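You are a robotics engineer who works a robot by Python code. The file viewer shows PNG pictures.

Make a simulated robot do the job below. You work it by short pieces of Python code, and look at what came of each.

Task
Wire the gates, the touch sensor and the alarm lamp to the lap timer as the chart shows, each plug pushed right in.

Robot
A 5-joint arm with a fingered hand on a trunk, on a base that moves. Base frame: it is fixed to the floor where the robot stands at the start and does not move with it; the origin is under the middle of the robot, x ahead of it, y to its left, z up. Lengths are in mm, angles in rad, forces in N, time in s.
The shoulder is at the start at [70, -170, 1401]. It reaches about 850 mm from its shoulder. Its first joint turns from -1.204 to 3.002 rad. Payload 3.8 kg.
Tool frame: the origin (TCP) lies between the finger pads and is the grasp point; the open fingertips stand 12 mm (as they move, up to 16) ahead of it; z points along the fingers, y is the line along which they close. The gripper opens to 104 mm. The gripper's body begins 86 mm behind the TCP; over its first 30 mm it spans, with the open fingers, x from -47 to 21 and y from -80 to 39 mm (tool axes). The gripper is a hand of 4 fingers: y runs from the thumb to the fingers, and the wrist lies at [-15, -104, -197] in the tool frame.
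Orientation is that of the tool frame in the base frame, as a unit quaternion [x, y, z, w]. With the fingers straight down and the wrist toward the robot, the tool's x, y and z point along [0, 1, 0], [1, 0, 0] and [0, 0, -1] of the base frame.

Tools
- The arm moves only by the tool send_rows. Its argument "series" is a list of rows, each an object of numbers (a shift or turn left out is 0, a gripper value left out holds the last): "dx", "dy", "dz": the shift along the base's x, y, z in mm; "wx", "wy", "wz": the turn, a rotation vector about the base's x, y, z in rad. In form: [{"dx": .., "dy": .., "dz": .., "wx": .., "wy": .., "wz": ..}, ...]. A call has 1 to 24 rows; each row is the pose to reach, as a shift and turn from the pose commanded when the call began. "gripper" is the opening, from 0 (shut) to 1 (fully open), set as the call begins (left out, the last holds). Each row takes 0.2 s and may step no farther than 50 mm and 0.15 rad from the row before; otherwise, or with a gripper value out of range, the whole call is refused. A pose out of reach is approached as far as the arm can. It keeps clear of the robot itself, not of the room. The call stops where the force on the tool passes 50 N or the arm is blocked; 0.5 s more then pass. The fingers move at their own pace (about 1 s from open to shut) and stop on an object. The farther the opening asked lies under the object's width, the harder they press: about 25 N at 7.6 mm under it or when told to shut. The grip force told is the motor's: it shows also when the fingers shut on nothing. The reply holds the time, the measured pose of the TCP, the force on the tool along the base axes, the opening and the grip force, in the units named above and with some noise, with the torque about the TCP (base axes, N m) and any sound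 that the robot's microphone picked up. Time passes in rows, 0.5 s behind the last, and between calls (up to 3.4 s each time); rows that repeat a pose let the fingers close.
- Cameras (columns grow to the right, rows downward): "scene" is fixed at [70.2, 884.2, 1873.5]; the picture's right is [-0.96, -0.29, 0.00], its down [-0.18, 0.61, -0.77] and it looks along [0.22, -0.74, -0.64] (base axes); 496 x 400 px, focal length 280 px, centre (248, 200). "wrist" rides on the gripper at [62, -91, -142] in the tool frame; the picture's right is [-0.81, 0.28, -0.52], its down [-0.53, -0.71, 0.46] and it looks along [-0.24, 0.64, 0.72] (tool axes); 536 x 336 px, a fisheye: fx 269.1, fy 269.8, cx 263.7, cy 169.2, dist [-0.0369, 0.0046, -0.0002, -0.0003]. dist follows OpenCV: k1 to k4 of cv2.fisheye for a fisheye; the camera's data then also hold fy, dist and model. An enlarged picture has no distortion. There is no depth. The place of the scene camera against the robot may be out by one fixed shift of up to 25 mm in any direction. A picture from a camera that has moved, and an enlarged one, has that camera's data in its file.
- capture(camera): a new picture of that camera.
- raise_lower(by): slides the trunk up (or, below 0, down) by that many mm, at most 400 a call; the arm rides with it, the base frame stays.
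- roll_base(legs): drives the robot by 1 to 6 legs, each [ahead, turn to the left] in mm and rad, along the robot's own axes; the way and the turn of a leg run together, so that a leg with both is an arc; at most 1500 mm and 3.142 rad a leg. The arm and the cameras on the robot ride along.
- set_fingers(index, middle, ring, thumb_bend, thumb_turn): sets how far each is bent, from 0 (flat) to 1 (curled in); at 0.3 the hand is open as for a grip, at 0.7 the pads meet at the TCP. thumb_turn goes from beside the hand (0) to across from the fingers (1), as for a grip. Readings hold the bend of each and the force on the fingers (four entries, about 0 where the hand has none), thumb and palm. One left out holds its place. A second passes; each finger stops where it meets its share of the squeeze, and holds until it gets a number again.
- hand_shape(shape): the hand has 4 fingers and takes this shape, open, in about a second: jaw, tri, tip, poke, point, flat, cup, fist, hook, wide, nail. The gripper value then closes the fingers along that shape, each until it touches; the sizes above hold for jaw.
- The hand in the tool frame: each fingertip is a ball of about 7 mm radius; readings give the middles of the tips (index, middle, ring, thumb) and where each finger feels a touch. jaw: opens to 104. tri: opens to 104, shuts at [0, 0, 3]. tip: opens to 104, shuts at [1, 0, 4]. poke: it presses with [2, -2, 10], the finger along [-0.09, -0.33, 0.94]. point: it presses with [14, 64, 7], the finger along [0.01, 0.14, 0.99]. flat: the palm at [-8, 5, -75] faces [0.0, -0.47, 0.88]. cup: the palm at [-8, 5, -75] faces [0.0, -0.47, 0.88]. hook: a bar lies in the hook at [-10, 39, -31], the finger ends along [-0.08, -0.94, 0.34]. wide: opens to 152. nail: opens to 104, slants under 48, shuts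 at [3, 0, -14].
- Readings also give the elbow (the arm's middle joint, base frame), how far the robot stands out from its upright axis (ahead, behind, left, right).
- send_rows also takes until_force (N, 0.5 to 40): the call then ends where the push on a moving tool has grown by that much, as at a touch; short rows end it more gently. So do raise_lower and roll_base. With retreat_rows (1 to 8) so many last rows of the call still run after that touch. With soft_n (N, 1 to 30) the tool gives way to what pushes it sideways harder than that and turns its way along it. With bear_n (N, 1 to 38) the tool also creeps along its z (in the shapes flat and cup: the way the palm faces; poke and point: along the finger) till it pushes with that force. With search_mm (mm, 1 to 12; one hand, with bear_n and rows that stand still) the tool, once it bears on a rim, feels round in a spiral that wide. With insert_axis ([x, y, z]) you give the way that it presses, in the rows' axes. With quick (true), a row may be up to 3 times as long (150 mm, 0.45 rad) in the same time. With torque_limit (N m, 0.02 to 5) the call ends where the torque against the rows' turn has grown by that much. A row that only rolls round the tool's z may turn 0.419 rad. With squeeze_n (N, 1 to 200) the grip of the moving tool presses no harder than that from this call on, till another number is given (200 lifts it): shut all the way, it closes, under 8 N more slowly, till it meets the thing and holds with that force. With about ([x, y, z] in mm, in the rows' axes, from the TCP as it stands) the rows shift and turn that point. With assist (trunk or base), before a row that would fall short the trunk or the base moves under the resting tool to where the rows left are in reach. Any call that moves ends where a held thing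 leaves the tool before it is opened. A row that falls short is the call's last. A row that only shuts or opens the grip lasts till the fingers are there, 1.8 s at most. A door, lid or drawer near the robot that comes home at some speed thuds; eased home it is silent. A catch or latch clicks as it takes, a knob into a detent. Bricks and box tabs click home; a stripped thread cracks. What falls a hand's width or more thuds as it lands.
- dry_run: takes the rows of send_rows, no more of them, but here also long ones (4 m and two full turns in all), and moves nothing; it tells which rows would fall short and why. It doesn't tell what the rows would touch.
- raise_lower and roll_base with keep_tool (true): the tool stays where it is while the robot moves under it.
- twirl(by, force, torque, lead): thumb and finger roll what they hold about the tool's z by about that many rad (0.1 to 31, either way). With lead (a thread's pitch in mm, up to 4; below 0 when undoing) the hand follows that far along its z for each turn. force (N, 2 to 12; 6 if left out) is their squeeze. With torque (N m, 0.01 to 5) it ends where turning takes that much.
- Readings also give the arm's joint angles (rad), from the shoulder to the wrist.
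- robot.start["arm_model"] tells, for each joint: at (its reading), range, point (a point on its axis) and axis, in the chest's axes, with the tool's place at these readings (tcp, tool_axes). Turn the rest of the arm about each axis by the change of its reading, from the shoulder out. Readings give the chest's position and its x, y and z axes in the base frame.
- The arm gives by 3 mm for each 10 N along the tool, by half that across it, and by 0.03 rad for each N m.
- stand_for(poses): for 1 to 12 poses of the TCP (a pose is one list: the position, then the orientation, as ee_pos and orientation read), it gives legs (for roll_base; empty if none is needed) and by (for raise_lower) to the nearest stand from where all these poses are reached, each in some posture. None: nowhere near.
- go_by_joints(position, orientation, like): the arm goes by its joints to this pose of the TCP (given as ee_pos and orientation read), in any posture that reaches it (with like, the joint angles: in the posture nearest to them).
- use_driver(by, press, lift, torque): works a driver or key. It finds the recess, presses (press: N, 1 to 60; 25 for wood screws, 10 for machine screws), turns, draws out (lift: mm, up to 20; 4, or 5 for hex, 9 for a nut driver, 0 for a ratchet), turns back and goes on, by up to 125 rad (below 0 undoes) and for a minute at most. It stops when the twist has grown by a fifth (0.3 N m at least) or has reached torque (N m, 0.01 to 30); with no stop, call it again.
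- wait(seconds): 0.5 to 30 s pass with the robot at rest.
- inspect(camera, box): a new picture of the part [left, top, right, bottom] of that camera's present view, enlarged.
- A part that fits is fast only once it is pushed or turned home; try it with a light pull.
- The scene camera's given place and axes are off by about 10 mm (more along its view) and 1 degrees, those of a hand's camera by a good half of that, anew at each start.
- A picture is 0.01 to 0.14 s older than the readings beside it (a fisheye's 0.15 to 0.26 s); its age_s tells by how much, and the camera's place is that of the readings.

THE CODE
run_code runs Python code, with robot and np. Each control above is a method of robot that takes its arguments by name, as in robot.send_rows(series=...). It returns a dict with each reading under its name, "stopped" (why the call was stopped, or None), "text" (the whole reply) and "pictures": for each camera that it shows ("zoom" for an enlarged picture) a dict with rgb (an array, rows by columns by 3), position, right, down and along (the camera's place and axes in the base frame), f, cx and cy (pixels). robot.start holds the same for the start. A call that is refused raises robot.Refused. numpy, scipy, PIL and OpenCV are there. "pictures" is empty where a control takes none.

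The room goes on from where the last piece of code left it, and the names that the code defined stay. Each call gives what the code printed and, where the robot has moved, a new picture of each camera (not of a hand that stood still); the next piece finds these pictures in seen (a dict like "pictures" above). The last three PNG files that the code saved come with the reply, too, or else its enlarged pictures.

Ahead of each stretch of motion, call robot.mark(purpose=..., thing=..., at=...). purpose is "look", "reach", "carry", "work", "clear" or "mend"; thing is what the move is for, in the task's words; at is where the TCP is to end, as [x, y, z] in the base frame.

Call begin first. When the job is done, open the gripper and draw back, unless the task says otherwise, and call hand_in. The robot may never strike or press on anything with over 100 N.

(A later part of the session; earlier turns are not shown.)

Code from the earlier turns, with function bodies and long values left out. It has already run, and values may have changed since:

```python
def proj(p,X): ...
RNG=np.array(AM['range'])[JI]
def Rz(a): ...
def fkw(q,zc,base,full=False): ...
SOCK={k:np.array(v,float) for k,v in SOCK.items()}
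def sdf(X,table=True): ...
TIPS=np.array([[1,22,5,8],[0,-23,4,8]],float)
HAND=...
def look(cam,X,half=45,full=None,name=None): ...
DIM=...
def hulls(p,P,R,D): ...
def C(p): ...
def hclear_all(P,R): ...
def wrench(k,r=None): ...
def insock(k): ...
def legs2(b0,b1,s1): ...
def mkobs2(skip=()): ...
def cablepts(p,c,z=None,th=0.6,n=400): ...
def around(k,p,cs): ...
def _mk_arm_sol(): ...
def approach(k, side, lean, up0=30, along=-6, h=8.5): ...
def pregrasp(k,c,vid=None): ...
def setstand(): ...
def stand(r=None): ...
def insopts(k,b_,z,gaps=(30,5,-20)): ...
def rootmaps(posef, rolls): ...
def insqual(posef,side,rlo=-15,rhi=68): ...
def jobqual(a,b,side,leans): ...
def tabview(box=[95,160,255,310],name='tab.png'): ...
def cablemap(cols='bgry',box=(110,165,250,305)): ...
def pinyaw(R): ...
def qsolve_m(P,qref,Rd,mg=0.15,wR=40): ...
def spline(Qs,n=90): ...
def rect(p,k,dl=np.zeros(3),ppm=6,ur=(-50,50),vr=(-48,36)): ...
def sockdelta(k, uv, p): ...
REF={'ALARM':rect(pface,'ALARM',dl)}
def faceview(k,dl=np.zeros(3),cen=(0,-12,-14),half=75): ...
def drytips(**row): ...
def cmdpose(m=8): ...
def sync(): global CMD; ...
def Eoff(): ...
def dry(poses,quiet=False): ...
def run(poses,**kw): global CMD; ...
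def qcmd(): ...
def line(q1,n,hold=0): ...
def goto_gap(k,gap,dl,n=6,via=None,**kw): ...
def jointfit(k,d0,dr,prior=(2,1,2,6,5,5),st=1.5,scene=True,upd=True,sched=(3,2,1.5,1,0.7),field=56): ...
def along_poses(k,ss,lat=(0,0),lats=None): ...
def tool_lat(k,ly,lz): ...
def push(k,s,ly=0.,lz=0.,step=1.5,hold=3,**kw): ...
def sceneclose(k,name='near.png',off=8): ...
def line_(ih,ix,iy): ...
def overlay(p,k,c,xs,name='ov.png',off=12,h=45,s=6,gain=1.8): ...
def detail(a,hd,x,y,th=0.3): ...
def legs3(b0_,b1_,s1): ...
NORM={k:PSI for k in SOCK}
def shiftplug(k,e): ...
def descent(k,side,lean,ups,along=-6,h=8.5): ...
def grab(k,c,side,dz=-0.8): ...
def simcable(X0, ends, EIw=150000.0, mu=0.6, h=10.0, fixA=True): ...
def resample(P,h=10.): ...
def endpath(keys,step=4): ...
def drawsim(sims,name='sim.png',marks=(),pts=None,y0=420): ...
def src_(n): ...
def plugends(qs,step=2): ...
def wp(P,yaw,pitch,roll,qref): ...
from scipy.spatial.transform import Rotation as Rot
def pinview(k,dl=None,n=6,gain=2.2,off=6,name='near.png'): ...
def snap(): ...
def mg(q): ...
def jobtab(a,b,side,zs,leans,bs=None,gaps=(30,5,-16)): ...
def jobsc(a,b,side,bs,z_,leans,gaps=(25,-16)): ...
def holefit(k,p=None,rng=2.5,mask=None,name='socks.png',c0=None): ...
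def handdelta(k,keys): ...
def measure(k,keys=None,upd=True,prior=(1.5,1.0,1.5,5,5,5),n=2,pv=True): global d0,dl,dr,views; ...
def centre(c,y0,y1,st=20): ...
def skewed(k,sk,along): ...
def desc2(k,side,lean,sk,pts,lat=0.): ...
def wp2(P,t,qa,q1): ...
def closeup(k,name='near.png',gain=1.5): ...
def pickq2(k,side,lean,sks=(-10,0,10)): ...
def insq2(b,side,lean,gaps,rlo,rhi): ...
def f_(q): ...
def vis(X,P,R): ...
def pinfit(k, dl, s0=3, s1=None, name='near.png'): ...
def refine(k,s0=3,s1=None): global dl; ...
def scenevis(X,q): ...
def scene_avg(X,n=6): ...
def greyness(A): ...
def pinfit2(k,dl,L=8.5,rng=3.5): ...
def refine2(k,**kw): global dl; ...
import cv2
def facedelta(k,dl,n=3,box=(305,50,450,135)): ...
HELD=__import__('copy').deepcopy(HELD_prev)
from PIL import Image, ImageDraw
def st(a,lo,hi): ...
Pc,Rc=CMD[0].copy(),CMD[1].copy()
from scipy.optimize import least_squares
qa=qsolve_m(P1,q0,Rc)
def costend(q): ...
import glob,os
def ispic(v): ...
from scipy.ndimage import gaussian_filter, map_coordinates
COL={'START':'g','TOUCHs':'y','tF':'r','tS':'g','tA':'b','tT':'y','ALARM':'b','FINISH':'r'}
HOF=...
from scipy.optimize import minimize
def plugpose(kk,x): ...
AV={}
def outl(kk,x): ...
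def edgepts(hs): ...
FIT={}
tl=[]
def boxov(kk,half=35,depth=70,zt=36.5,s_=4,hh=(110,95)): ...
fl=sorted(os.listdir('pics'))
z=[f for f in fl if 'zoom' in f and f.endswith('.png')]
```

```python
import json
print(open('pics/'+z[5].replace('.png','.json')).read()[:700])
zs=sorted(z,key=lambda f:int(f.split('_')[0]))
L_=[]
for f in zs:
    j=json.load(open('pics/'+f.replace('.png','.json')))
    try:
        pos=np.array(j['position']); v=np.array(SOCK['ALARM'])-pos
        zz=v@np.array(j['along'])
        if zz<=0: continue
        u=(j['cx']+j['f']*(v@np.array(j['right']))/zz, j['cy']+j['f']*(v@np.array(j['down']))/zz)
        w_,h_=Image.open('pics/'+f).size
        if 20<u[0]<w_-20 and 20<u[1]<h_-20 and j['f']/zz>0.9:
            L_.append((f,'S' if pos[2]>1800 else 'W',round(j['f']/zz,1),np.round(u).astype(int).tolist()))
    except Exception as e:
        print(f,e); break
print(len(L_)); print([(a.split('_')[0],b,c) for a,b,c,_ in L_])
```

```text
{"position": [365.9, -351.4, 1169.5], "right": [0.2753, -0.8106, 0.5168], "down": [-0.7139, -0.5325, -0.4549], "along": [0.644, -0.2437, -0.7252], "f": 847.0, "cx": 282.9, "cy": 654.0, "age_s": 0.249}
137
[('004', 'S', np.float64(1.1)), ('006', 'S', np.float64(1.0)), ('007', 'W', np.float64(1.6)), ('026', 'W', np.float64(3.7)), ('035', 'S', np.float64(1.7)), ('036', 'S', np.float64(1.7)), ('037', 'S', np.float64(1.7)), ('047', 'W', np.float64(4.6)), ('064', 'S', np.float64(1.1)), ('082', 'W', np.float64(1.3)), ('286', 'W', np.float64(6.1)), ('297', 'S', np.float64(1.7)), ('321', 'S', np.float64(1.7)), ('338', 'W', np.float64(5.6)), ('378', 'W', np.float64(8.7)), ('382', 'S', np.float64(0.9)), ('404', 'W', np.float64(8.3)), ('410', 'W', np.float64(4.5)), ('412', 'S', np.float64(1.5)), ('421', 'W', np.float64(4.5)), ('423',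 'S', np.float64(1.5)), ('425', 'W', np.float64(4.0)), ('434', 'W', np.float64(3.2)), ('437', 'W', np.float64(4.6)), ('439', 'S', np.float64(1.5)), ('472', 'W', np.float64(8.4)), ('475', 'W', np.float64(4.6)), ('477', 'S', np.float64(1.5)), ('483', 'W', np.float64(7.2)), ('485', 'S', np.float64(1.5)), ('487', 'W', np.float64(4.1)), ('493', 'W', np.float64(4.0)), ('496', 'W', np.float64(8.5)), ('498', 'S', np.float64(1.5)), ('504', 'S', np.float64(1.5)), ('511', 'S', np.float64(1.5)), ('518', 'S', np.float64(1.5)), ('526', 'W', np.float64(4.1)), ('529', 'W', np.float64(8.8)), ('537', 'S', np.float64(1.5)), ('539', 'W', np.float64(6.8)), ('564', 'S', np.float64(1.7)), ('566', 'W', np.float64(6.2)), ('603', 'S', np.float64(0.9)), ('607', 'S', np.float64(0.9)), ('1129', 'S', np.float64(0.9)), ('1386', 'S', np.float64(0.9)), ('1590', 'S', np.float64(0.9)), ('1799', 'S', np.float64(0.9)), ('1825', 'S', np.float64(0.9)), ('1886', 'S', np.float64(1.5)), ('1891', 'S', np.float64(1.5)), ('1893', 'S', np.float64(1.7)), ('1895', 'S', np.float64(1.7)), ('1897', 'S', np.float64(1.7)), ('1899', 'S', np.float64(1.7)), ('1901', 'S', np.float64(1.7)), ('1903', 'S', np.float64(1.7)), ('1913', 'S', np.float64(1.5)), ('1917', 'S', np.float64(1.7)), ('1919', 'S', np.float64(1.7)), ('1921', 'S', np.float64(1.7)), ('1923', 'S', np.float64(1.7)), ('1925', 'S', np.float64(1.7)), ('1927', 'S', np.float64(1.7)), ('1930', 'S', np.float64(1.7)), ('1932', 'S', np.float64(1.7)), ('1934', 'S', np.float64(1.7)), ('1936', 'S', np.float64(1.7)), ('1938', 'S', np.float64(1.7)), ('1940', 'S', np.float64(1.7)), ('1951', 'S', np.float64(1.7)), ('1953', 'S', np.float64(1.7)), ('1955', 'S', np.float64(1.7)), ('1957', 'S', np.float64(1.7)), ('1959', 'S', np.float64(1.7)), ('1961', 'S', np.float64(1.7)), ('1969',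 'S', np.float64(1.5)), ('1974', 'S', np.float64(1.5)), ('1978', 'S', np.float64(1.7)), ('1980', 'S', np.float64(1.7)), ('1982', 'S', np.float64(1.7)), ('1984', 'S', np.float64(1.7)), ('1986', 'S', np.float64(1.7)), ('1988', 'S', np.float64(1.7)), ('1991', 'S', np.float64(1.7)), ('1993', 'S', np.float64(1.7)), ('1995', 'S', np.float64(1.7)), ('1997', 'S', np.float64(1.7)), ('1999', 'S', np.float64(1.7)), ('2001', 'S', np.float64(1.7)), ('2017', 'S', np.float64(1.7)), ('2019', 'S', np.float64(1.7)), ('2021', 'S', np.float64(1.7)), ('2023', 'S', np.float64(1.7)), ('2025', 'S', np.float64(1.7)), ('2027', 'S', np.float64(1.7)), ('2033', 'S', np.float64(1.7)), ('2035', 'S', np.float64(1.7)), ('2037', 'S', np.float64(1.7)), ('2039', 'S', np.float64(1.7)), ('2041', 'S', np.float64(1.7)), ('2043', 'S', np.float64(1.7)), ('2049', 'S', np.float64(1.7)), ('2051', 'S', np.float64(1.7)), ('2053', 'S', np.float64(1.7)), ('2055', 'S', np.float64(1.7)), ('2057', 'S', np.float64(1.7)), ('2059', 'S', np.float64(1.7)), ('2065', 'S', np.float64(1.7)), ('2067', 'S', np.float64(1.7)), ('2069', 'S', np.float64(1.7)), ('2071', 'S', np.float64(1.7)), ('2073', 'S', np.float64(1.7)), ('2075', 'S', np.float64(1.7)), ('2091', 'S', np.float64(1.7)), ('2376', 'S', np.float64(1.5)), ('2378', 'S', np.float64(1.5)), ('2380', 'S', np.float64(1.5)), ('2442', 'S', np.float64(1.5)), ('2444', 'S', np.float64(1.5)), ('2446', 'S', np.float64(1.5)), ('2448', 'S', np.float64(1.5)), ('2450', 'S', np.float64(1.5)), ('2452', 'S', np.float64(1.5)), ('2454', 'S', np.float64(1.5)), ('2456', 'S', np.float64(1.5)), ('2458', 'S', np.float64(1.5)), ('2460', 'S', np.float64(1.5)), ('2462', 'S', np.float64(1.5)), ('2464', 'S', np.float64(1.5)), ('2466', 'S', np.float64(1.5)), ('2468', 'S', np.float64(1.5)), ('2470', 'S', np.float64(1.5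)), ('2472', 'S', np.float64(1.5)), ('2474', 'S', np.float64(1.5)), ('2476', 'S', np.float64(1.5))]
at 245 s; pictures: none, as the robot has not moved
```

```python
def loadp(n):
    j=json.load(open(f'pics/{n}_zoom.json')); 
    p_={kk:(np.array(v) if isinstance(v,list) else v) for kk,v in j.items()}
    p_['rgb']=np.array(Image.open(f'pics/{n}_zoom.png').convert('RGB'))
    return p_
tl=[]
for n in ['485','498','504','511','518','537','564','603','607','1129','1386','1590','1799','1886','1951','2460']:
    p_=loadp(n); c_=C(p_); S0_=np.array(SOCK['ALARM']); B_=Rz(NORM['ALARM'])
    sc_=p_['f']/2545*1.0
    cc=np.array(proj(c_,S0_-B_[:,0]*22))[:2]
    s_=4.6/sc_
    M=np.array([[s_,0,240-s_*cc[0]],[0,s_,130-s_*cc[1]]])
    t_=cv2.warpAffine(np.clip(p_['rgb']*1.5,0,255).astype(np.uint8),M,(480,260),flags=cv2.INTER_CUBIC)
    for h in hulls(c_,*plugpose('ALARM',(0.65,0,-0.8,-9)),DIM['b'])[:2]:
        h=np.array(h)@M[:,:2].T+M[:,2]
        cv2.polylines(t_,[np.int32(h*16)],True,(255,255,255),1,cv2.LINE_AA,4)
    cv2.putText(t_,n,(5,20),0,0.7,(255,255,0),2)
    tl.append(t_)
Image.fromarray(np.vstack([np.hstack(tl[i:i+4]) for i in range(0,16,4)])).save('hist.png')
```

```text
at 245 s; pictures: hist.png
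```

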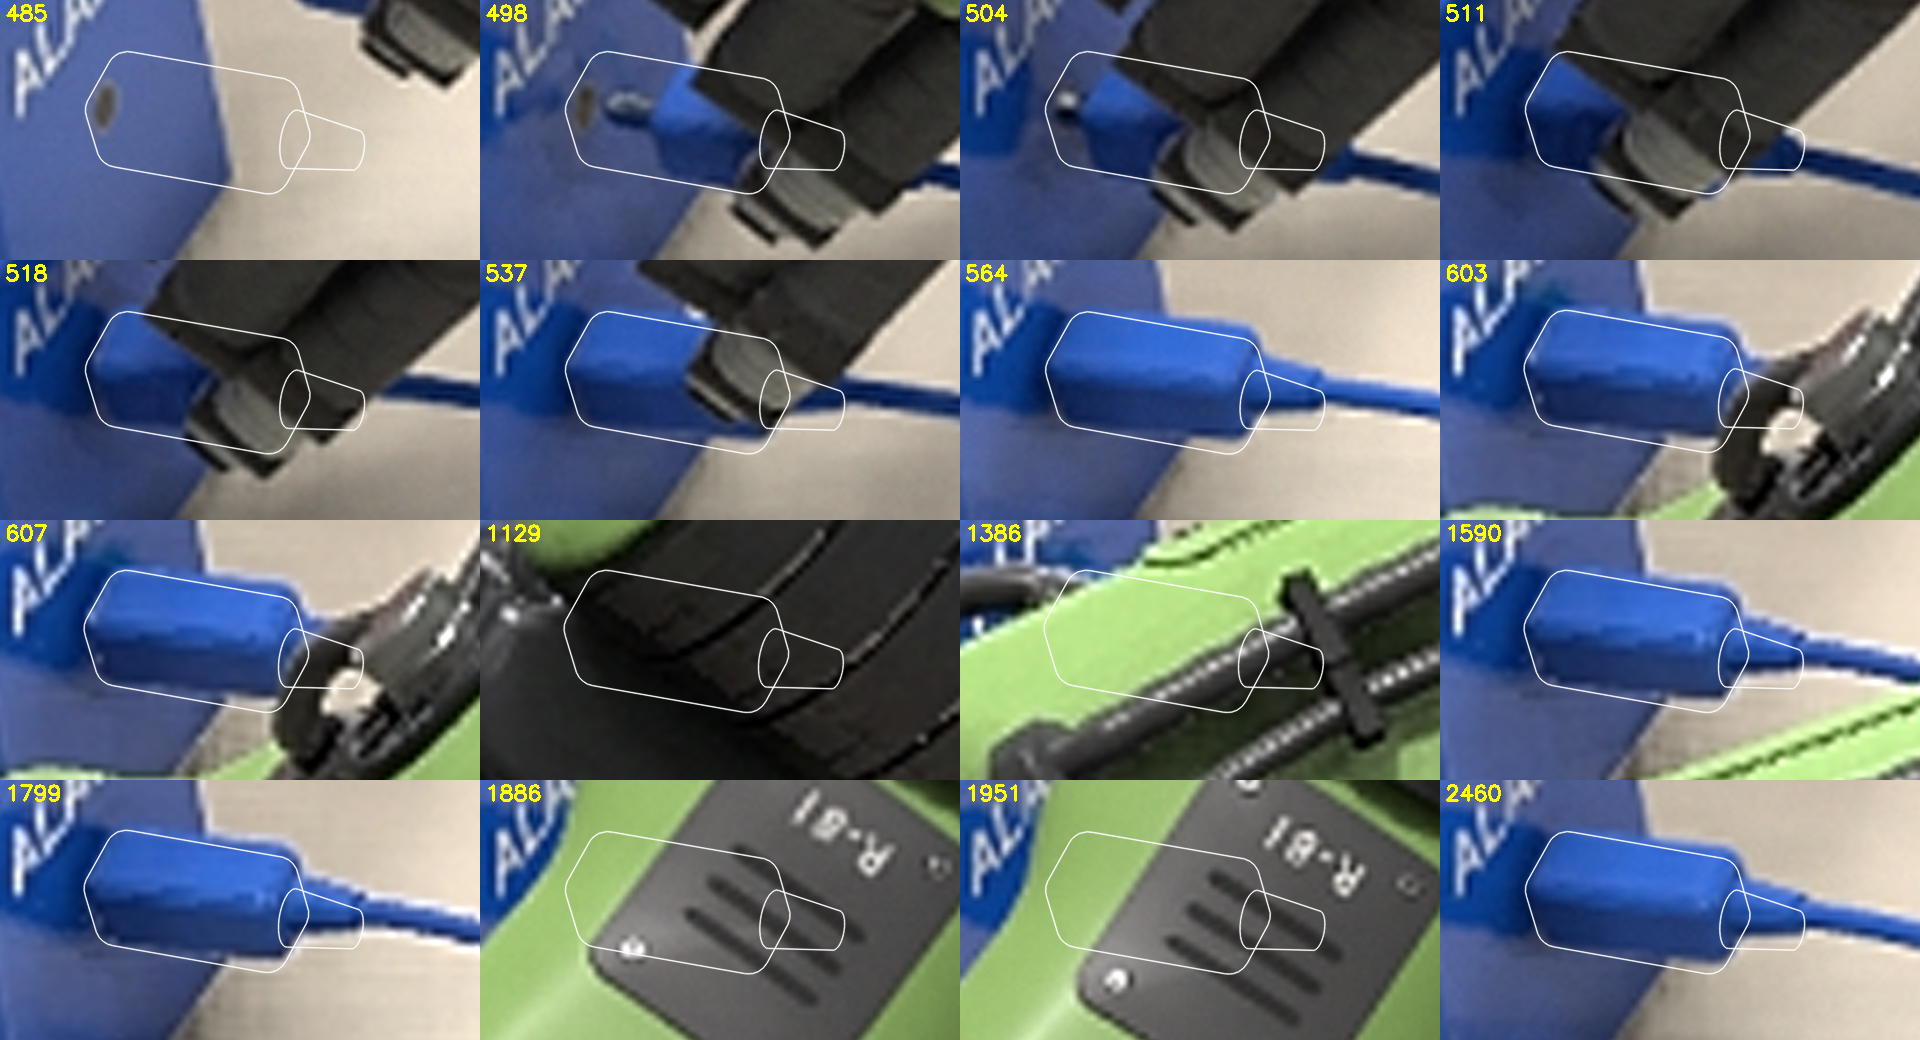

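```python
kk='ALARM'
Pp,Rp=plugpose(kk,(0.5,3.5,0.0,-9.3))
print(np.round(Pp,1),np.round(Rp,2))
print('FINISH grip: tool y in plug frame', np.round(plugpose('FINISH',(0,0,0,-23.5))[1].T@Rc[:,1],2))
cpt=Pp-Rp[:,0]*5.0
CT=np.array([1.4,0.8,3.4])
def gq(base,zc,q_init,side):
    def f(q):
        P,R=fkw(q,zc,base)[:2]
        yy=Rp.T@R[:,1]*side
        lean=np.degrees(np.arcsin(R[:,2]@Rp[:,0]))
        return np.r_[(P+R@CT-cpt)*3, 200*yy[0], 40*yy[2], 0.25*(lean-33), 3*max(0,6-np.min(hclear_all(P,R))), 100*np.maximum(0,RNG[:,0]+0.12-q),100*np.maximum(0,q-RNG[:,1]+0.12)]
    o=least_squares(f,q_init); q=o.x; P,R=fkw(q,zc,base)[:2]
    yy=Rp.T@R[:,1]*side
    return q,o.cost,np.degrees(np.arcsin(yy[0])),np.degrees(np.arcsin(yy[2])),np.degrees(np.arcsin(R[:,2]@Rp[:,0])),np.min(hclear_all(P,R)),np.linalg.norm(P+R@CT-cpt)
b_,zc_=stand()
print(RNG)
for ah in (0,60,110,160,200):
    for dz in (0,-40):
        base=(b_[0]+ah*np.cos(b_[2]),b_[1]+ah*np.sin(b_[2]),b_[2])
        best_=None
        for qi in (qa,np.array([-0.6,0.9,1.0,0.3,0.3]),np.array([-0.8,0.9,1.3,-0.3,0.6])):
            o=gq(base,zc_+dz,qi,1)
            if best_ is None or o[1]<best_[1]: best_=o
        print(ah,dz,np.round(best_[0],2),np.round(best_[1:],1))
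```

```text
[ 856.3 -270.5  841.4] [[ 0.99 -0.11 -0.02]
 [ 0.11  0.98  0.16]
 [ 0.   -0.16  0.99]]
FINISH grip: tool y in plug frame [-0.1   0.99  0.06]
[[-1.15  2.97]
 [-0.4   2.57]
 [ 0.03  2.51]
 [-2.01  2.01]
 [-3.    3.  ]]
0 0 [-0.51  0.82  0.84  0.16  0.27] [25.4  0.   2.  34.1  4.4  1.6]
0 -40 [-0.7   0.97  1.05  0.09  0.51] [26.  -0.   1.7 29.6  4.3  1.7]
60 0 [-0.61  0.83  0.78  0.3   0.36] [26.  -0.   1.8 29.8  4.3  1.7]
60 -40 [-0.85  1.    1.05  0.15  0.61] [59.7  0.2 -2.5 25.8  3.8  2.8]
110 0 [-0.65  0.82  0.66  0.47  0.39] [32.5  0.   2.2 26.9  3.9  1.5]
110 -40 [-0.94  1.01  1.11  0.03  0.56] [ 76.9   0.2 -10.6  28.5   3.5   2.2]
160 0 [-0.64  0.78  0.48  0.65  0.37] [38.7 -0.   2.4 26.2  4.1  2.1]
160 -40 [-1.01  1.    1.07  0.08  0.57] [115.2   0.3 -13.8  26.7   3.    2.4]
200 0 [-0.63  0.76  0.36  0.71  0.3 ] [30.4  0.  -0.3 27.8  3.9  1.5]
200 -40 [-1.02  0.95  0.94  0.3   0.57] [147.   -1.2 -11.8  23.1   2.    2.6]
at 245 s; pictures: none, as the robot has not moved
```

```python
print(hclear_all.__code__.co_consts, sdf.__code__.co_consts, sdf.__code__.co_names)
print(np.array(HAND).shape, np.array(TIPS).shape, np.round(TIPS,1))
def gq2(base,zc,q_init,lean0=36):
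    def f(q):
        P,R=fkw(q,zc,base)[:2]
        yy=Rp.T@R[:,1]
        lean=np.degrees(np.arcsin(R[:,2]@Rp[:,0]))
        return np.r_[(P+R@CT-cpt)*10, 200*yy[0], 40*yy[2], 0.25*(lean-lean0)]
    return least_squares(f,q_init).x
qg=gq2(b_,zc_,np.array([-0.51,0.82,0.84,0.16,0.27]))
Pg,Rg=fkw(qg,zc_,b_)[:2]
print(np.round(qg,3),np.round(Pg,1),np.round(Rg,2),np.round(Rp.T@Rg,2))
hc=hclear_all(Pg,Rg); o=np.argsort(hc)[:8]
HP=np.vstack([np.array(HAND)[:,:3],np.array(TIPS)[:,:3]])
for i in o: print(i,round(hc[i],1),np.round(HP[i],1),np.round(Pg+Rg@HP[i],1))
hc2=hclear_all(Pc+np.array([3.5,1.4,-0.4]),Rc); print('FINISH was',np.round(np.sort(hc2)[:6],1))
```

```text
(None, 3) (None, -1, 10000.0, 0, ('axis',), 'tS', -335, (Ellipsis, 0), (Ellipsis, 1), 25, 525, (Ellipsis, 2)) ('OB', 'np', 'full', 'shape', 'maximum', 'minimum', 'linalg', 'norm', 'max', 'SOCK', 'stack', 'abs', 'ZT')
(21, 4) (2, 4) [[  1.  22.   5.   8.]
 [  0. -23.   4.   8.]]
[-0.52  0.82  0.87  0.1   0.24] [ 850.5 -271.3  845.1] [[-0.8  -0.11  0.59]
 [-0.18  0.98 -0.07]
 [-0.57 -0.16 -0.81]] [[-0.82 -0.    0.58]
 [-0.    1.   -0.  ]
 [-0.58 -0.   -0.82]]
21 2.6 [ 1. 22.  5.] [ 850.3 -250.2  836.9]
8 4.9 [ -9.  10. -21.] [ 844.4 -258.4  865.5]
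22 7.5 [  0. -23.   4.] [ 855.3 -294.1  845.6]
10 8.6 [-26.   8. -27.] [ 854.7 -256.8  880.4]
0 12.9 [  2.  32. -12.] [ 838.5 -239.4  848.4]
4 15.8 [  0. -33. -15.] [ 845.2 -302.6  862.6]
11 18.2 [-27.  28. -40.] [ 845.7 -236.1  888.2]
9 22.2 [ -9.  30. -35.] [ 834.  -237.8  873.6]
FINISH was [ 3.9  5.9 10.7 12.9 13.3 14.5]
at 245 s; pictures: none, as the robot has not moved
```

```python
print(list(REF.keys()))
dl=np.array([-1.4,0.85,0.0])
tzg=Rg[:,2]
Pgc=Pg-dl
qpre=qsolve_m(Pgc-tzg*30,qg,Rg); qpre2=qsolve_m(Pgc-tzg*55,qpre,Rg)
qn=qcmd(); print(np.round(qn,2),np.round(qpre2,2),np.round(qpre,2))
print(np.round(fkw(qpre,zc_,b_)[0],1), np.degrees(Rot.from_matrix(fkw(qpre,zc_,b_)[1]@Rg.T).magnitude()))
# straight-ish Cartesian arc, joints blended
Pn0=CMD[0].copy(); Ppre=Pgc-tzg*30
ctrl=np.array([Pn0, Pn0+np.array([5,55,-5]), Ppre-tzg*50, Ppre])
N=10; ps=[]; Rprev=CMD[1]; 
for i in range(1,N+1):
    t=0.5-0.5*np.cos(np.pi*i/N); t=0.6*t+0.4*i/N
    P=(1-t)**3*ctrl[0]+3*(1-t)**2*t*ctrl[1]+3*(1-t)*t*t*ctrl[2]+t**3*ctrl[3]
    qref=qn+(qpre-qn)*t
    o=least_squares(lambda q:np.r_[(fkw(q,zc_,b_)[0]-P),40*(q-qref)],qref).x if i<N else qpre
    Pn,Rn=fkw(o,zc_,b_)[:2]
    print(np.round(Pn,1),np.round(o,2),round(Rot.from_matrix(Rn@Rprev.T).magnitude(),3),round(np.min(hclear_all(Pn,Rn)),1))
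    ps.append((Pn,Rn)); Rprev=Rn
dry(ps)
```

```text
['ALARM', 'tS', 'tT', 'FINISH']
[-1.03  1.03  0.79  1.06  0.62] [-0.79  1.    1.27 -0.15  0.5 ] [-0.67  0.91  1.1  -0.04  0.38]
[ 834.4 -269.9  869.2] 3.0752388732879874
[ 789.3 -394.3  945.8] [-1.03  1.05  0.81  1.03  0.61] 0.021 93.9
[ 791.  -379.6  942.8] [-1.02  1.06  0.85  0.98  0.59] 0.033 89.9
[ 793.7 -359.9  937.6] [-1.01  1.08  0.89  0.9   0.57] 0.046 85.3
[ 797.6 -337.2  929.7] [-0.98  1.08  0.95  0.79  0.55] 0.062 75.2
[ 802.9 -314.4  919.4] [-0.95  1.08  1.    0.65  0.52] 0.082 56.0
[ 809.3 -294.7  907.6] [-0.9   1.06  1.06  0.48  0.48] 0.102 41.0
[ 816.5 -280.6  895.5] [-0.83  1.02  1.1   0.31  0.45] 0.115 28.1
[ 823.7 -272.8  884.3] [-0.77  0.98  1.11  0.15  0.42] 0.113 18.3
[ 829.9 -270.1  875.4] [-0.71  0.94  1.11  0.04  0.4 ] 0.095 11.4
[ 834.4 -269.9  869.2] [-0.67  0.91  1.1  -0.04  0.38] 0.066 6.9
10 rows: every row is in reach
at 245 s; pictures: scene, wrist
```

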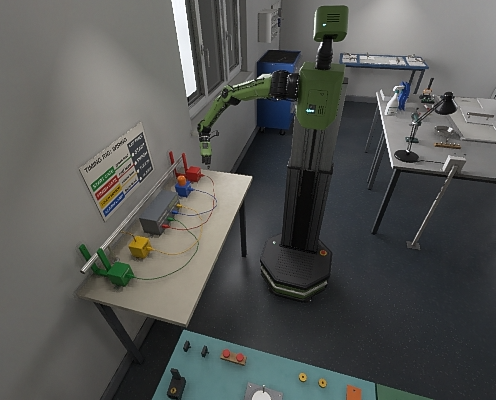

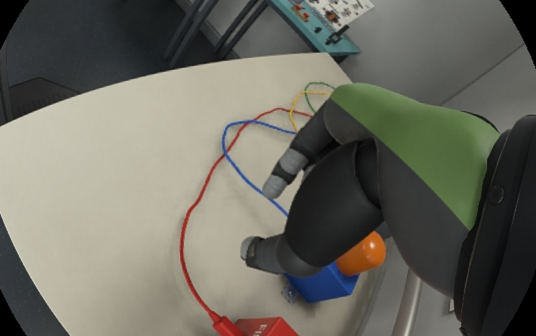

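```python
k='ALARM'
robot.mark(purpose='mend',thing='blue plug at the alarm lamp, canted by the test pull',at=[float(v) for v in Pgc])
r=run(ps+[ps[-1]]*2)
print(r['stopped'], [l for l in r['text'].split('\n') if 'heard' in l or 'force' in l or 'fingertips' in l])
o_=faceview(k,dl,half=70)
```

```text
{'t': 247.3, 'stopped': None, 'ee_pos': [834.1, -267.8, 868.9], 'wrist_force': [0.2, 0.4, 0.6], 'width': 33.6, 'grip_force': 0.1, 'joint angles': [-0.668, 0.913, 0.0, 1.093, 0.0, -0.026, 0.384], 'chest position': [188.9, -449.7, 1463.9]}
settled [ 834.97 -266.95  868.88] minus cmd [ 0.55  2.96 -0.3 ] [0.28 0.08 0.23]
None ['wrist_force: [0.2, 0.4, 0.6]', 'mean force: [-0.03, -0.21, -0.38]', 'grip_force: 0.1', 'finger forces: [0.1, 0.1, 0.1, 0.0, 0.0, 0.0]', 'fingertips: [[-0.5, 23.3, 5.1], [-8.1, -4.7, -47.4], [-24.9, -7.2, -56.9], [0.4, -24.2, 3.3]]']
at 247 s; pictures: scene, wrist, rect.png
```

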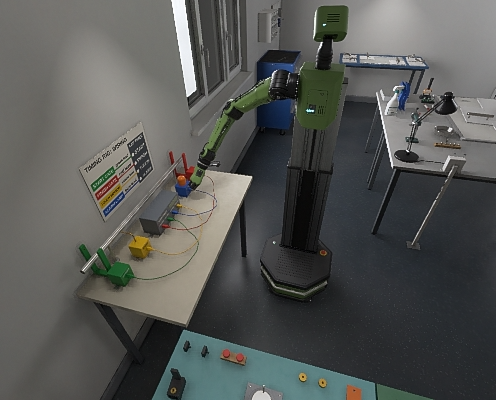

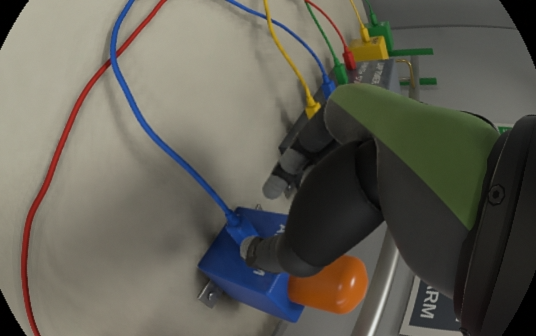

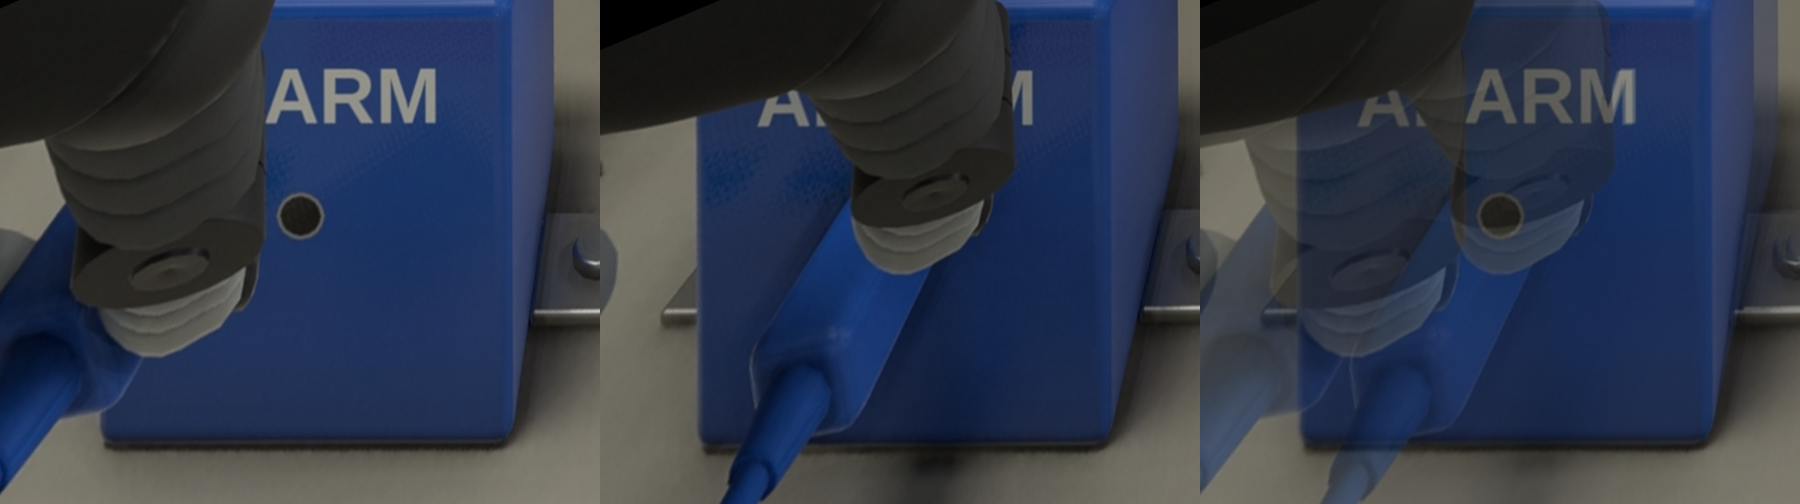

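```python
dl=np.array([-1.4,0.2,0.3])
HELD['c']='b'
Xc=np.array(SOCK[k])-Rz(NORM[k])[:,0]*22
pwv=look('wrist',Xc,45); cw_=dict(C(pwv)); cw_['position']=np.array(cw_['position'])+dl
imw=pwv['rgb'].astype(float); gw_=gaussian_filter(imw,(1.2,1.2,0))
def outw(x): return [np.array(h) for h in hulls(cw_,*plugpose(k,x),DIM['b'])[:2]]
hs=outw((0.5,3.5,0,-9)); cc=np.vstack(hs).mean(0).astype(int)
t_=np.clip(imw*2.0,0,255).astype(np.uint8); t_=cv2.resize(t_,None,fx=2,fy=2,interpolation=cv2.INTER_CUBIC)
tl=[]
for x in [(0.0,0,0,-9),(0.5,4,0,-9),(0.5,0,3.5,-9)]:
    tt=t_.copy()
    for h in outw(x): cv2.polylines(tt,[np.int32(((h+0.5)*2-0.5)*16)],True,(255,255,0),1,cv2.LINE_AA,4)
    tl.append(tt[max(0,cc[1]*2-330):cc[1]*2+330,max(0,cc[0]*2-300):cc[0]*2+300])
Image.fromarray(np.hstack(tl)).save('cant.png')
```

```text
at 247 s; pictures: cant.png
```

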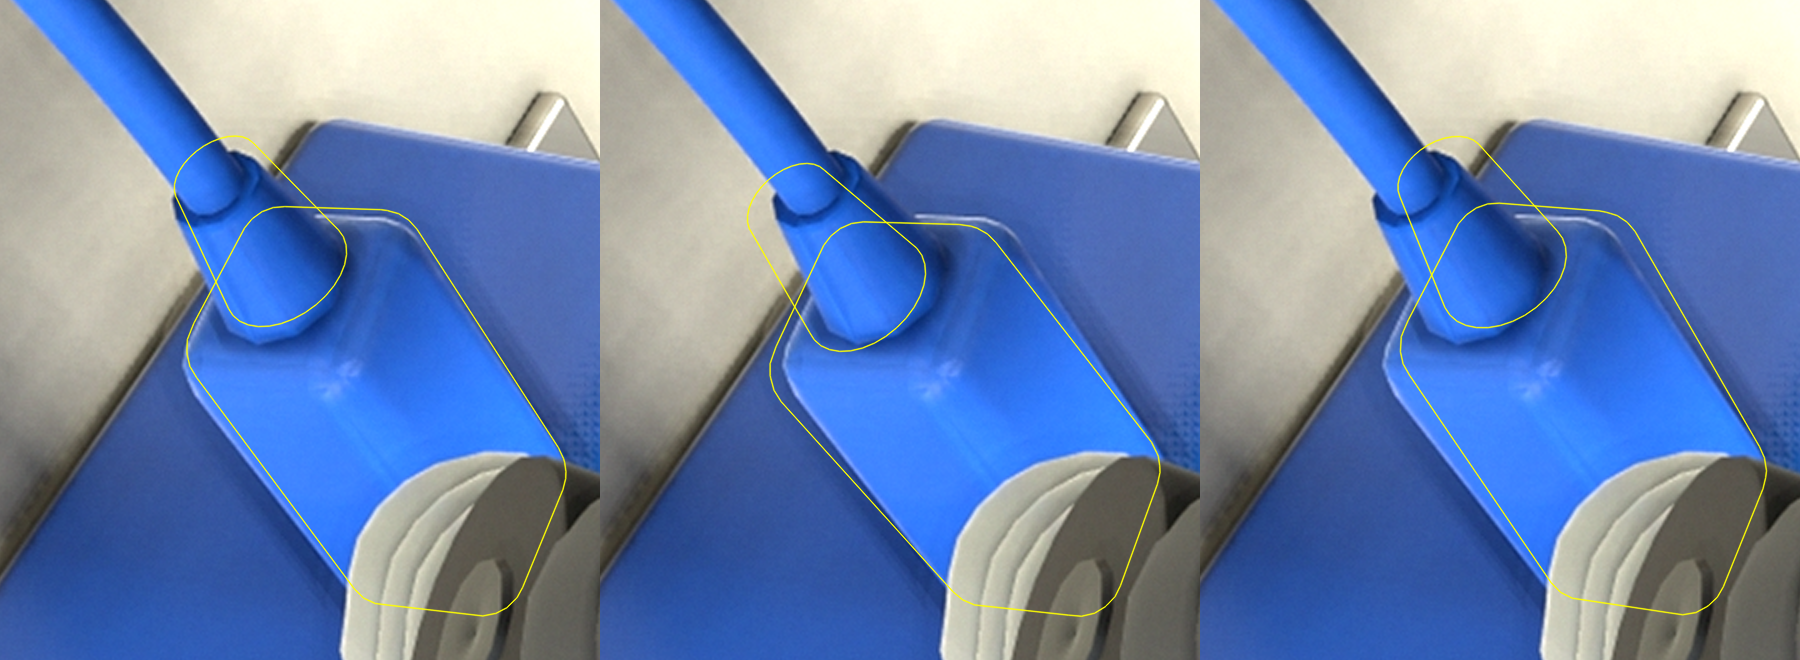

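```python
Pp,Rp=plugpose(k,(0.5,2.3,2.0,-9.0))
cpt=Pp-Rp[:,0]*5.0
Rp_keep=Rp.copy(); Rp=plugpose(k,(0,0.8,0,-9.0))[1]
qg=gq2(b_,zc_,qg); Pg,Rg=fkw(qg,zc_,b_)[:2]
tmc=np.array([-1.8,2.7,0.2])
qgc=qsolve_m(Pg-tmc,qg,Rg)
qs_=qcmd()
ps=[]
for t in [0.15,0.42,0.7,0.9,1.0]:
    P=CMD[0]+(Pg-tmc-CMD[0])*t
    qref=qs_+(qgc-qs_)*t
    o=least_squares(lambda q:np.r_[(fkw(q,zc_,b_)[0]-P)*3,40*(q-qref)],qref).x
    ps.append(fkw(o,zc_,b_)[:2]); print(np.round(ps[-1][0],1),np.round(o,2))
print('target',np.round(Pg,1))
r=run(ps+[ps[-1]]*2,until_force=4)
print(r['stopped'], [l for l in r['text'].split('\n') if 'heard' in l or 'force' in l or 'fingertips' in l])
o_=faceview(k,dl,half=70)
sceneclose(k)
```

```text
[ 837.1 -270.4  865.6] [-0.65  0.9   1.07 -0.02  0.37]
[ 841.9 -271.4  859.3] [-0.61  0.88  1.01  0.01  0.35]
[ 847.  -272.5  852.7] [-0.57  0.85  0.95  0.04  0.32]
[ 850.5 -273.2  848. ] [-0.54  0.84  0.9   0.06  0.3 ]
[ 852.3 -273.5  845.6] [-0.52  0.83  0.88  0.07  0.29]
target [ 850.5 -270.8  845.8]
{'t': 249.2, 'stopped': None, 'ee_pos': [850.6, -272.4, 845.6], 'wrist_force': [-0.8, 0.1, -0.7], 'width': 33.6, 'grip_force': 0.1, 'joint angles': [-0.522, 0.829, 0.0, 0.876, 0.0, 0.079, 0.295], 'chest position': [188.9, -449.6, 1463.9]}
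settled [ 852.3  -271.35  846.09] minus cmd [-0.04  2.2   0.48] [0.16 0.2  0.41]
None ['wrist_force: [-0.8, 0.1, -0.7]', 'mean force: [-0.17, 0.46, 0.19]', 'grip_force: 0.1', 'finger forces: [0.1, 0.0, 0.0, 0.0, 0.0, 0.1]', 'fingertips: [[-0.5, 23.3, 5.1], [-8.1, -4.7, -47.4], [-24.9, -7.2, -56.9], [0.4, -24.2, 3.3]]']
at 249 s; pictures: scene, wrist, rect.png, near.png
```

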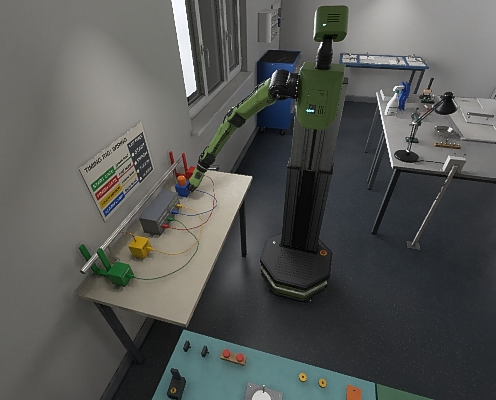

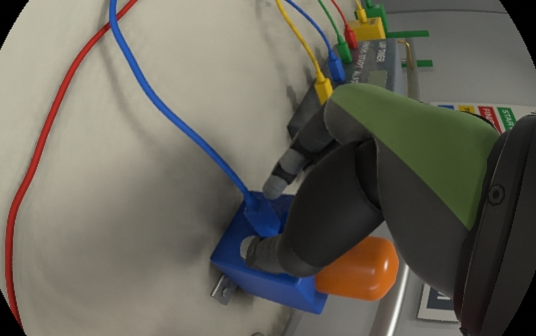

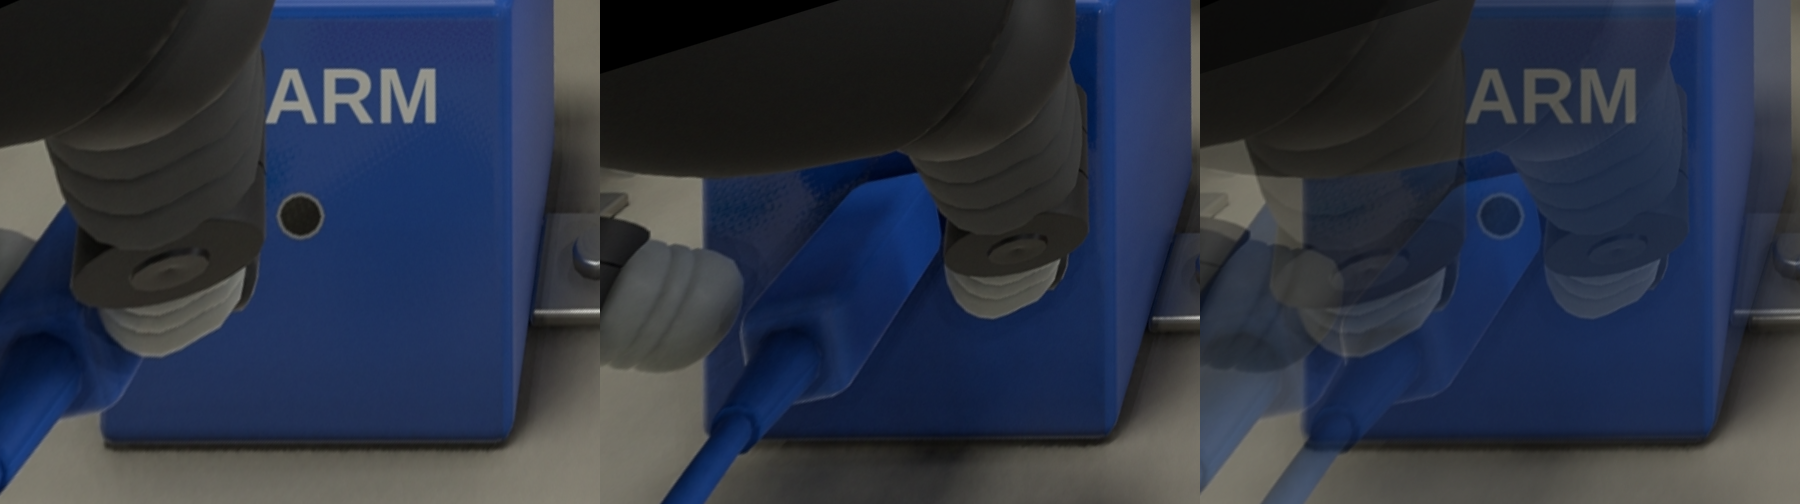

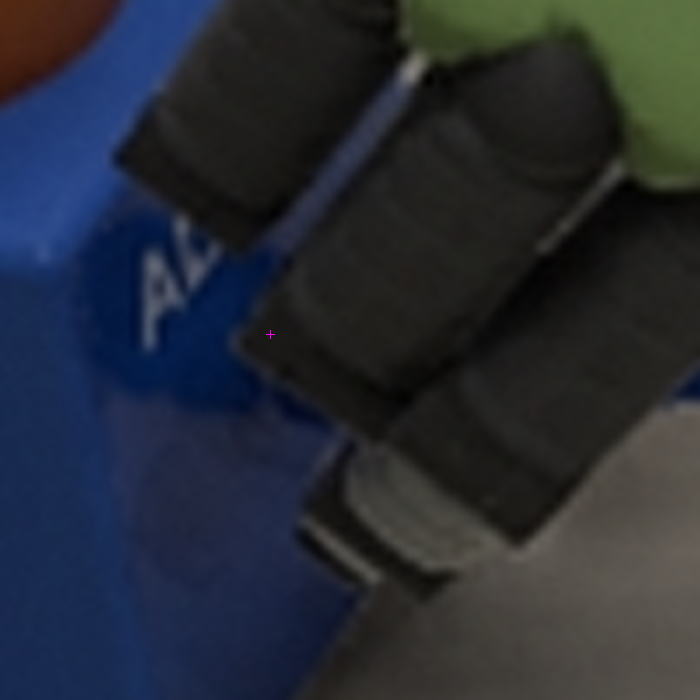

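```python
dl=np.array([-1.4,0.6,-0.3])
r=run([CMD]*4 if False else [(CMD[0].copy(),CMD[1].copy())]*4,gripper=0.0)
print(r['stopped'], [l for l in r['text'].split('\n') if 'heard' in l or 'force' in l or 'fingertips' in l or 'touch' in l])
wrench(k)
closeup(k)
```

```text
{'t': 252.2, 'stopped': None, 'ee_pos': [851.0, -271.9, 845.5], 'wrist_force': [-0.8, 1.1, 0.5], 'width': 7.8, 'grip_force': 25.1, 'joint angles': [-0.518, 0.827, 0.0, 0.871, 0.0, 0.08, 0.291], 'chest position': [188.8, -449.4, 1463.9]}
settled [ 852.83 -270.85  845.95] minus cmd [0.5  2.69 0.34] [0.22 0.12 0.41]
None ['wrist_force: [-0.8, 1.1, 0.5]', 'mean force: [-0.55, 0.5, -0.03]', 'grip_force: 25.1', 'finger forces: [24.0, 0.1, 0.0, 0.0, 23.3, 0.0]', 'fingertips: [[0.5, 12.2, 3.9], [-8.5, -2.7, -58.7], [-25.6, -5.3, -65.9], [0.0, -10.7, 1.7]]', 'touch: [[1.7, 7.3, 3.9], -, -, [0.3, -5.7, 3.5]]']
force on plug (n,ytool,ztool) [ 0.75 -1.04  0.67] moment at pin Nmm [ 15. -25.  35.] tips [0.5, 12.2, 3.9] [0.0, -10.7, 1.7] ff 24.0 23.3
at 252 s; pictures: scene, wrist, near.png
```

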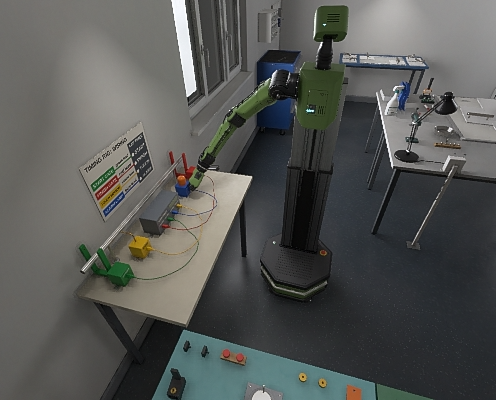

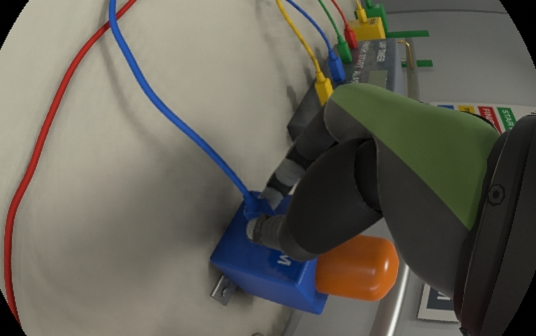

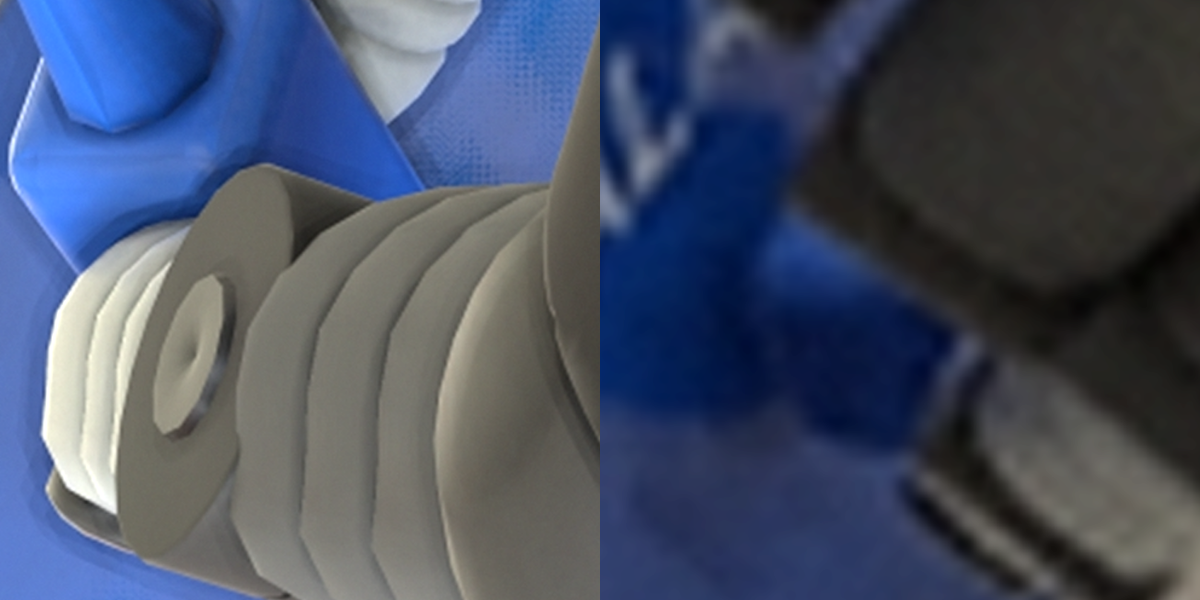

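```python
robot.mark(purpose='mend',thing='press the blue plug at the alarm lamp right in',at=[float(v) for v in (CMD[0]+np.array([2,0,-0.6]))])
r=push(k,8.5,ly=0.0,lz=-0.8,step=1.7)
print(r['stopped'], [l for l in r['text'].split('\n') if 'heard' in l or 'force' in l])
def tailfit(n=6,show=True):
    X=np.array(SOCK[k])-Rz(NORM[k])[:,0]*15
    acc_=[]
    for i in range(n):
        p_=look('scene',X,22); acc_.append(p_['rgb'].astype(float))
    im_=np.mean(acc_,0); c_=C(p_)
    cc=np.array(proj(c_,np.array(SOCK[k])-Rz(NORM[k])[:,0]*35))[:2]; s_=7
    M=np.array([[s_,0,500-s_*cc[0]],[0,s_,200-s_*cc[1]]])
    outs=[]
    for im in (AV[k][1],im_):
        t_=cv2.warpAffine(np.clip(im*1.6,0,255).astype(np.uint8),M,(1000,400),flags=cv2.INTER_CUBIC)
        for h in hulls(c_,*plugpose(k,(0.65,0,-0.8,-9)),DIM['b'])[:2]:
            h=np.array(h)@M[:,:2].T+M[:,2]
            cv2.polylines(t_,[np.int32(h*16)],True,(255,255,255),1,cv2.LINE_AA,4)
        outs.append(t_)
    Image.fromarray(np.vstack(outs)).save('tail.png')
    return p_,im_
_=tailfit()
```

```text
{'t': 253.9, 'stopped': None, 'ee_pos': [853.8, -271.1, 846.2], 'wrist_force': [-14.8, -0.1, -0.2], 'width': 7.9, 'grip_force': 25.2, 'joint angles': [-0.494, 0.822, 0.0, 0.819, 0.0, 0.138, 0.295], 'chest position': [186.6, -451.3, 1464.0]}
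settled [ 854.67 -269.29  845.1 ] minus cmd [-6.15  3.85 -1.3 ] [0.28 0.41 0.17]
force on plug (n,ytool,ztool) [14.79 -0.6  -0.12] moment at pin Nmm [21. 37. 21.] tips [0.5, 12.2, 3.9] [2.1, -10.3, 2.2] ff 25.6 24.8
mean force: [-14.63, 0.1, -0.92]
None ['wrist_force: [-14.8, -0.1, -0.2]', 'mean force: [-14.63, 0.1, -0.92]', 'grip_force: 25.2', 'finger forces: [25.6, 0.1, 0.0, 0.0, 24.8, 0.1]']
at 254 s; pictures: scene, wrist, tail.png
```

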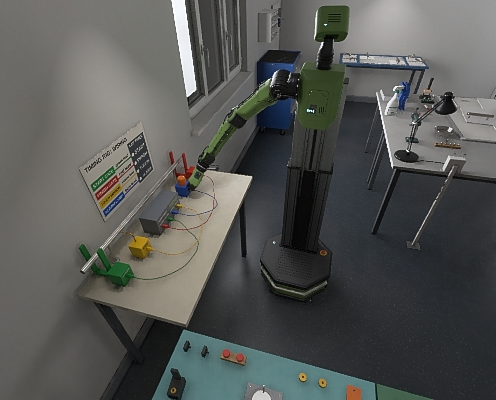

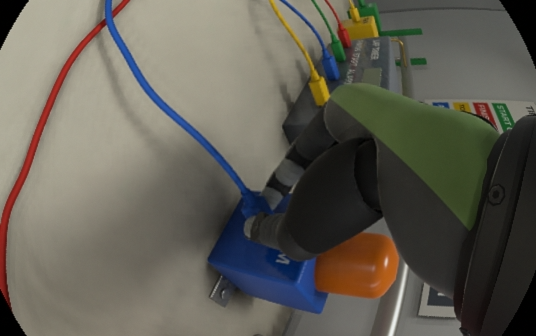

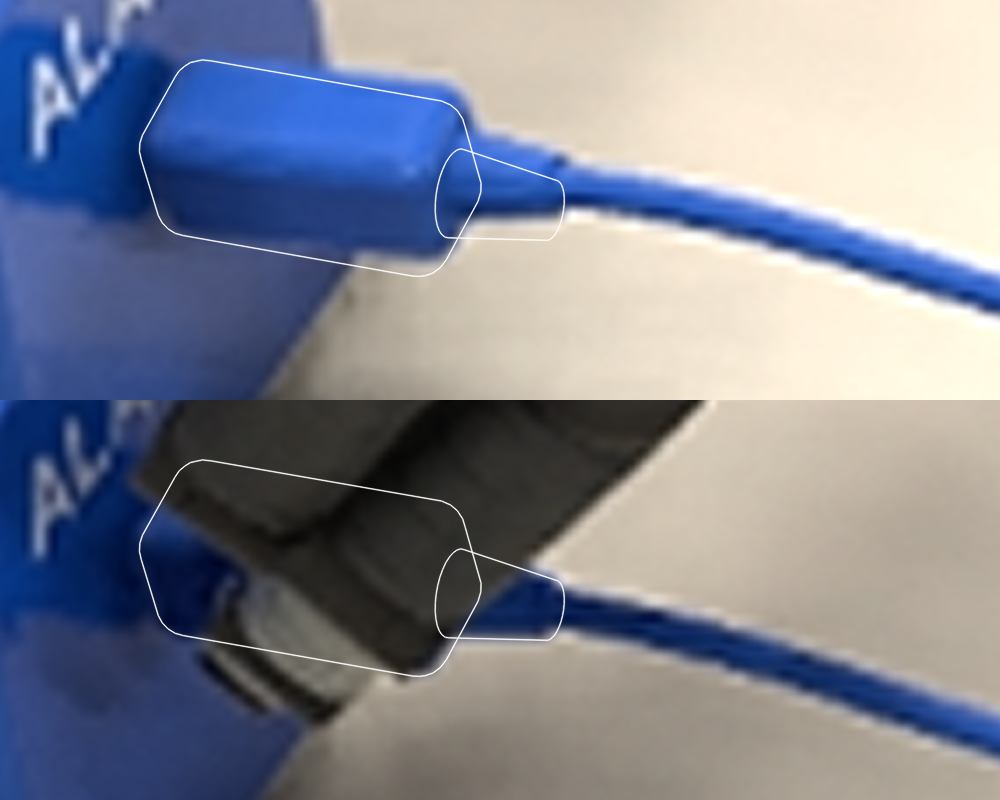

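```python
r=push(k,-7.1,ly=1.1,lz=0.8,step=2.4,hold=2)
print(r['stopped'], [l for l in r['text'].split('\n') if 'heard' in l or 'force' in l])
_=tailfit()
```

```text
{'t': 255.0, 'stopped': None, 'ee_pos': [852.8, -271.1, 845.9], 'wrist_force': [-3.5, 1.2, -1.0], 'width': 7.8, 'grip_force': 24.7, 'joint angles': [-0.511, 0.826, 0.0, 0.855, 0.0, 0.098, 0.293], 'chest position': [188.0, -451.0, 1464.7]}
settled [ 853.1  -270.97  843.86] minus cmd [-0.58  1.43 -1.6 ] [0.29 0.15 0.31]
force on plug (n,ytool,ztool) [ 3.44 -1.49 -0.79] moment at pin Nmm [-17.   4. -37.] tips [0.5, 12.2, 3.9] [0.7, -9.9, 2.4] ff 24.7 23.9
mean force: [-3.43, 0.62, 0.04]
None ['wrist_force: [-3.5, 1.2, -1.0]', 'mean force: [-3.43, 0.62, 0.04]', 'grip_force: 24.7', 'finger forces: [24.7, 0.0, 0.1, 0.1, 23.9, 0.0]']
at 255 s; pictures: scene, wrist, tail.png
```

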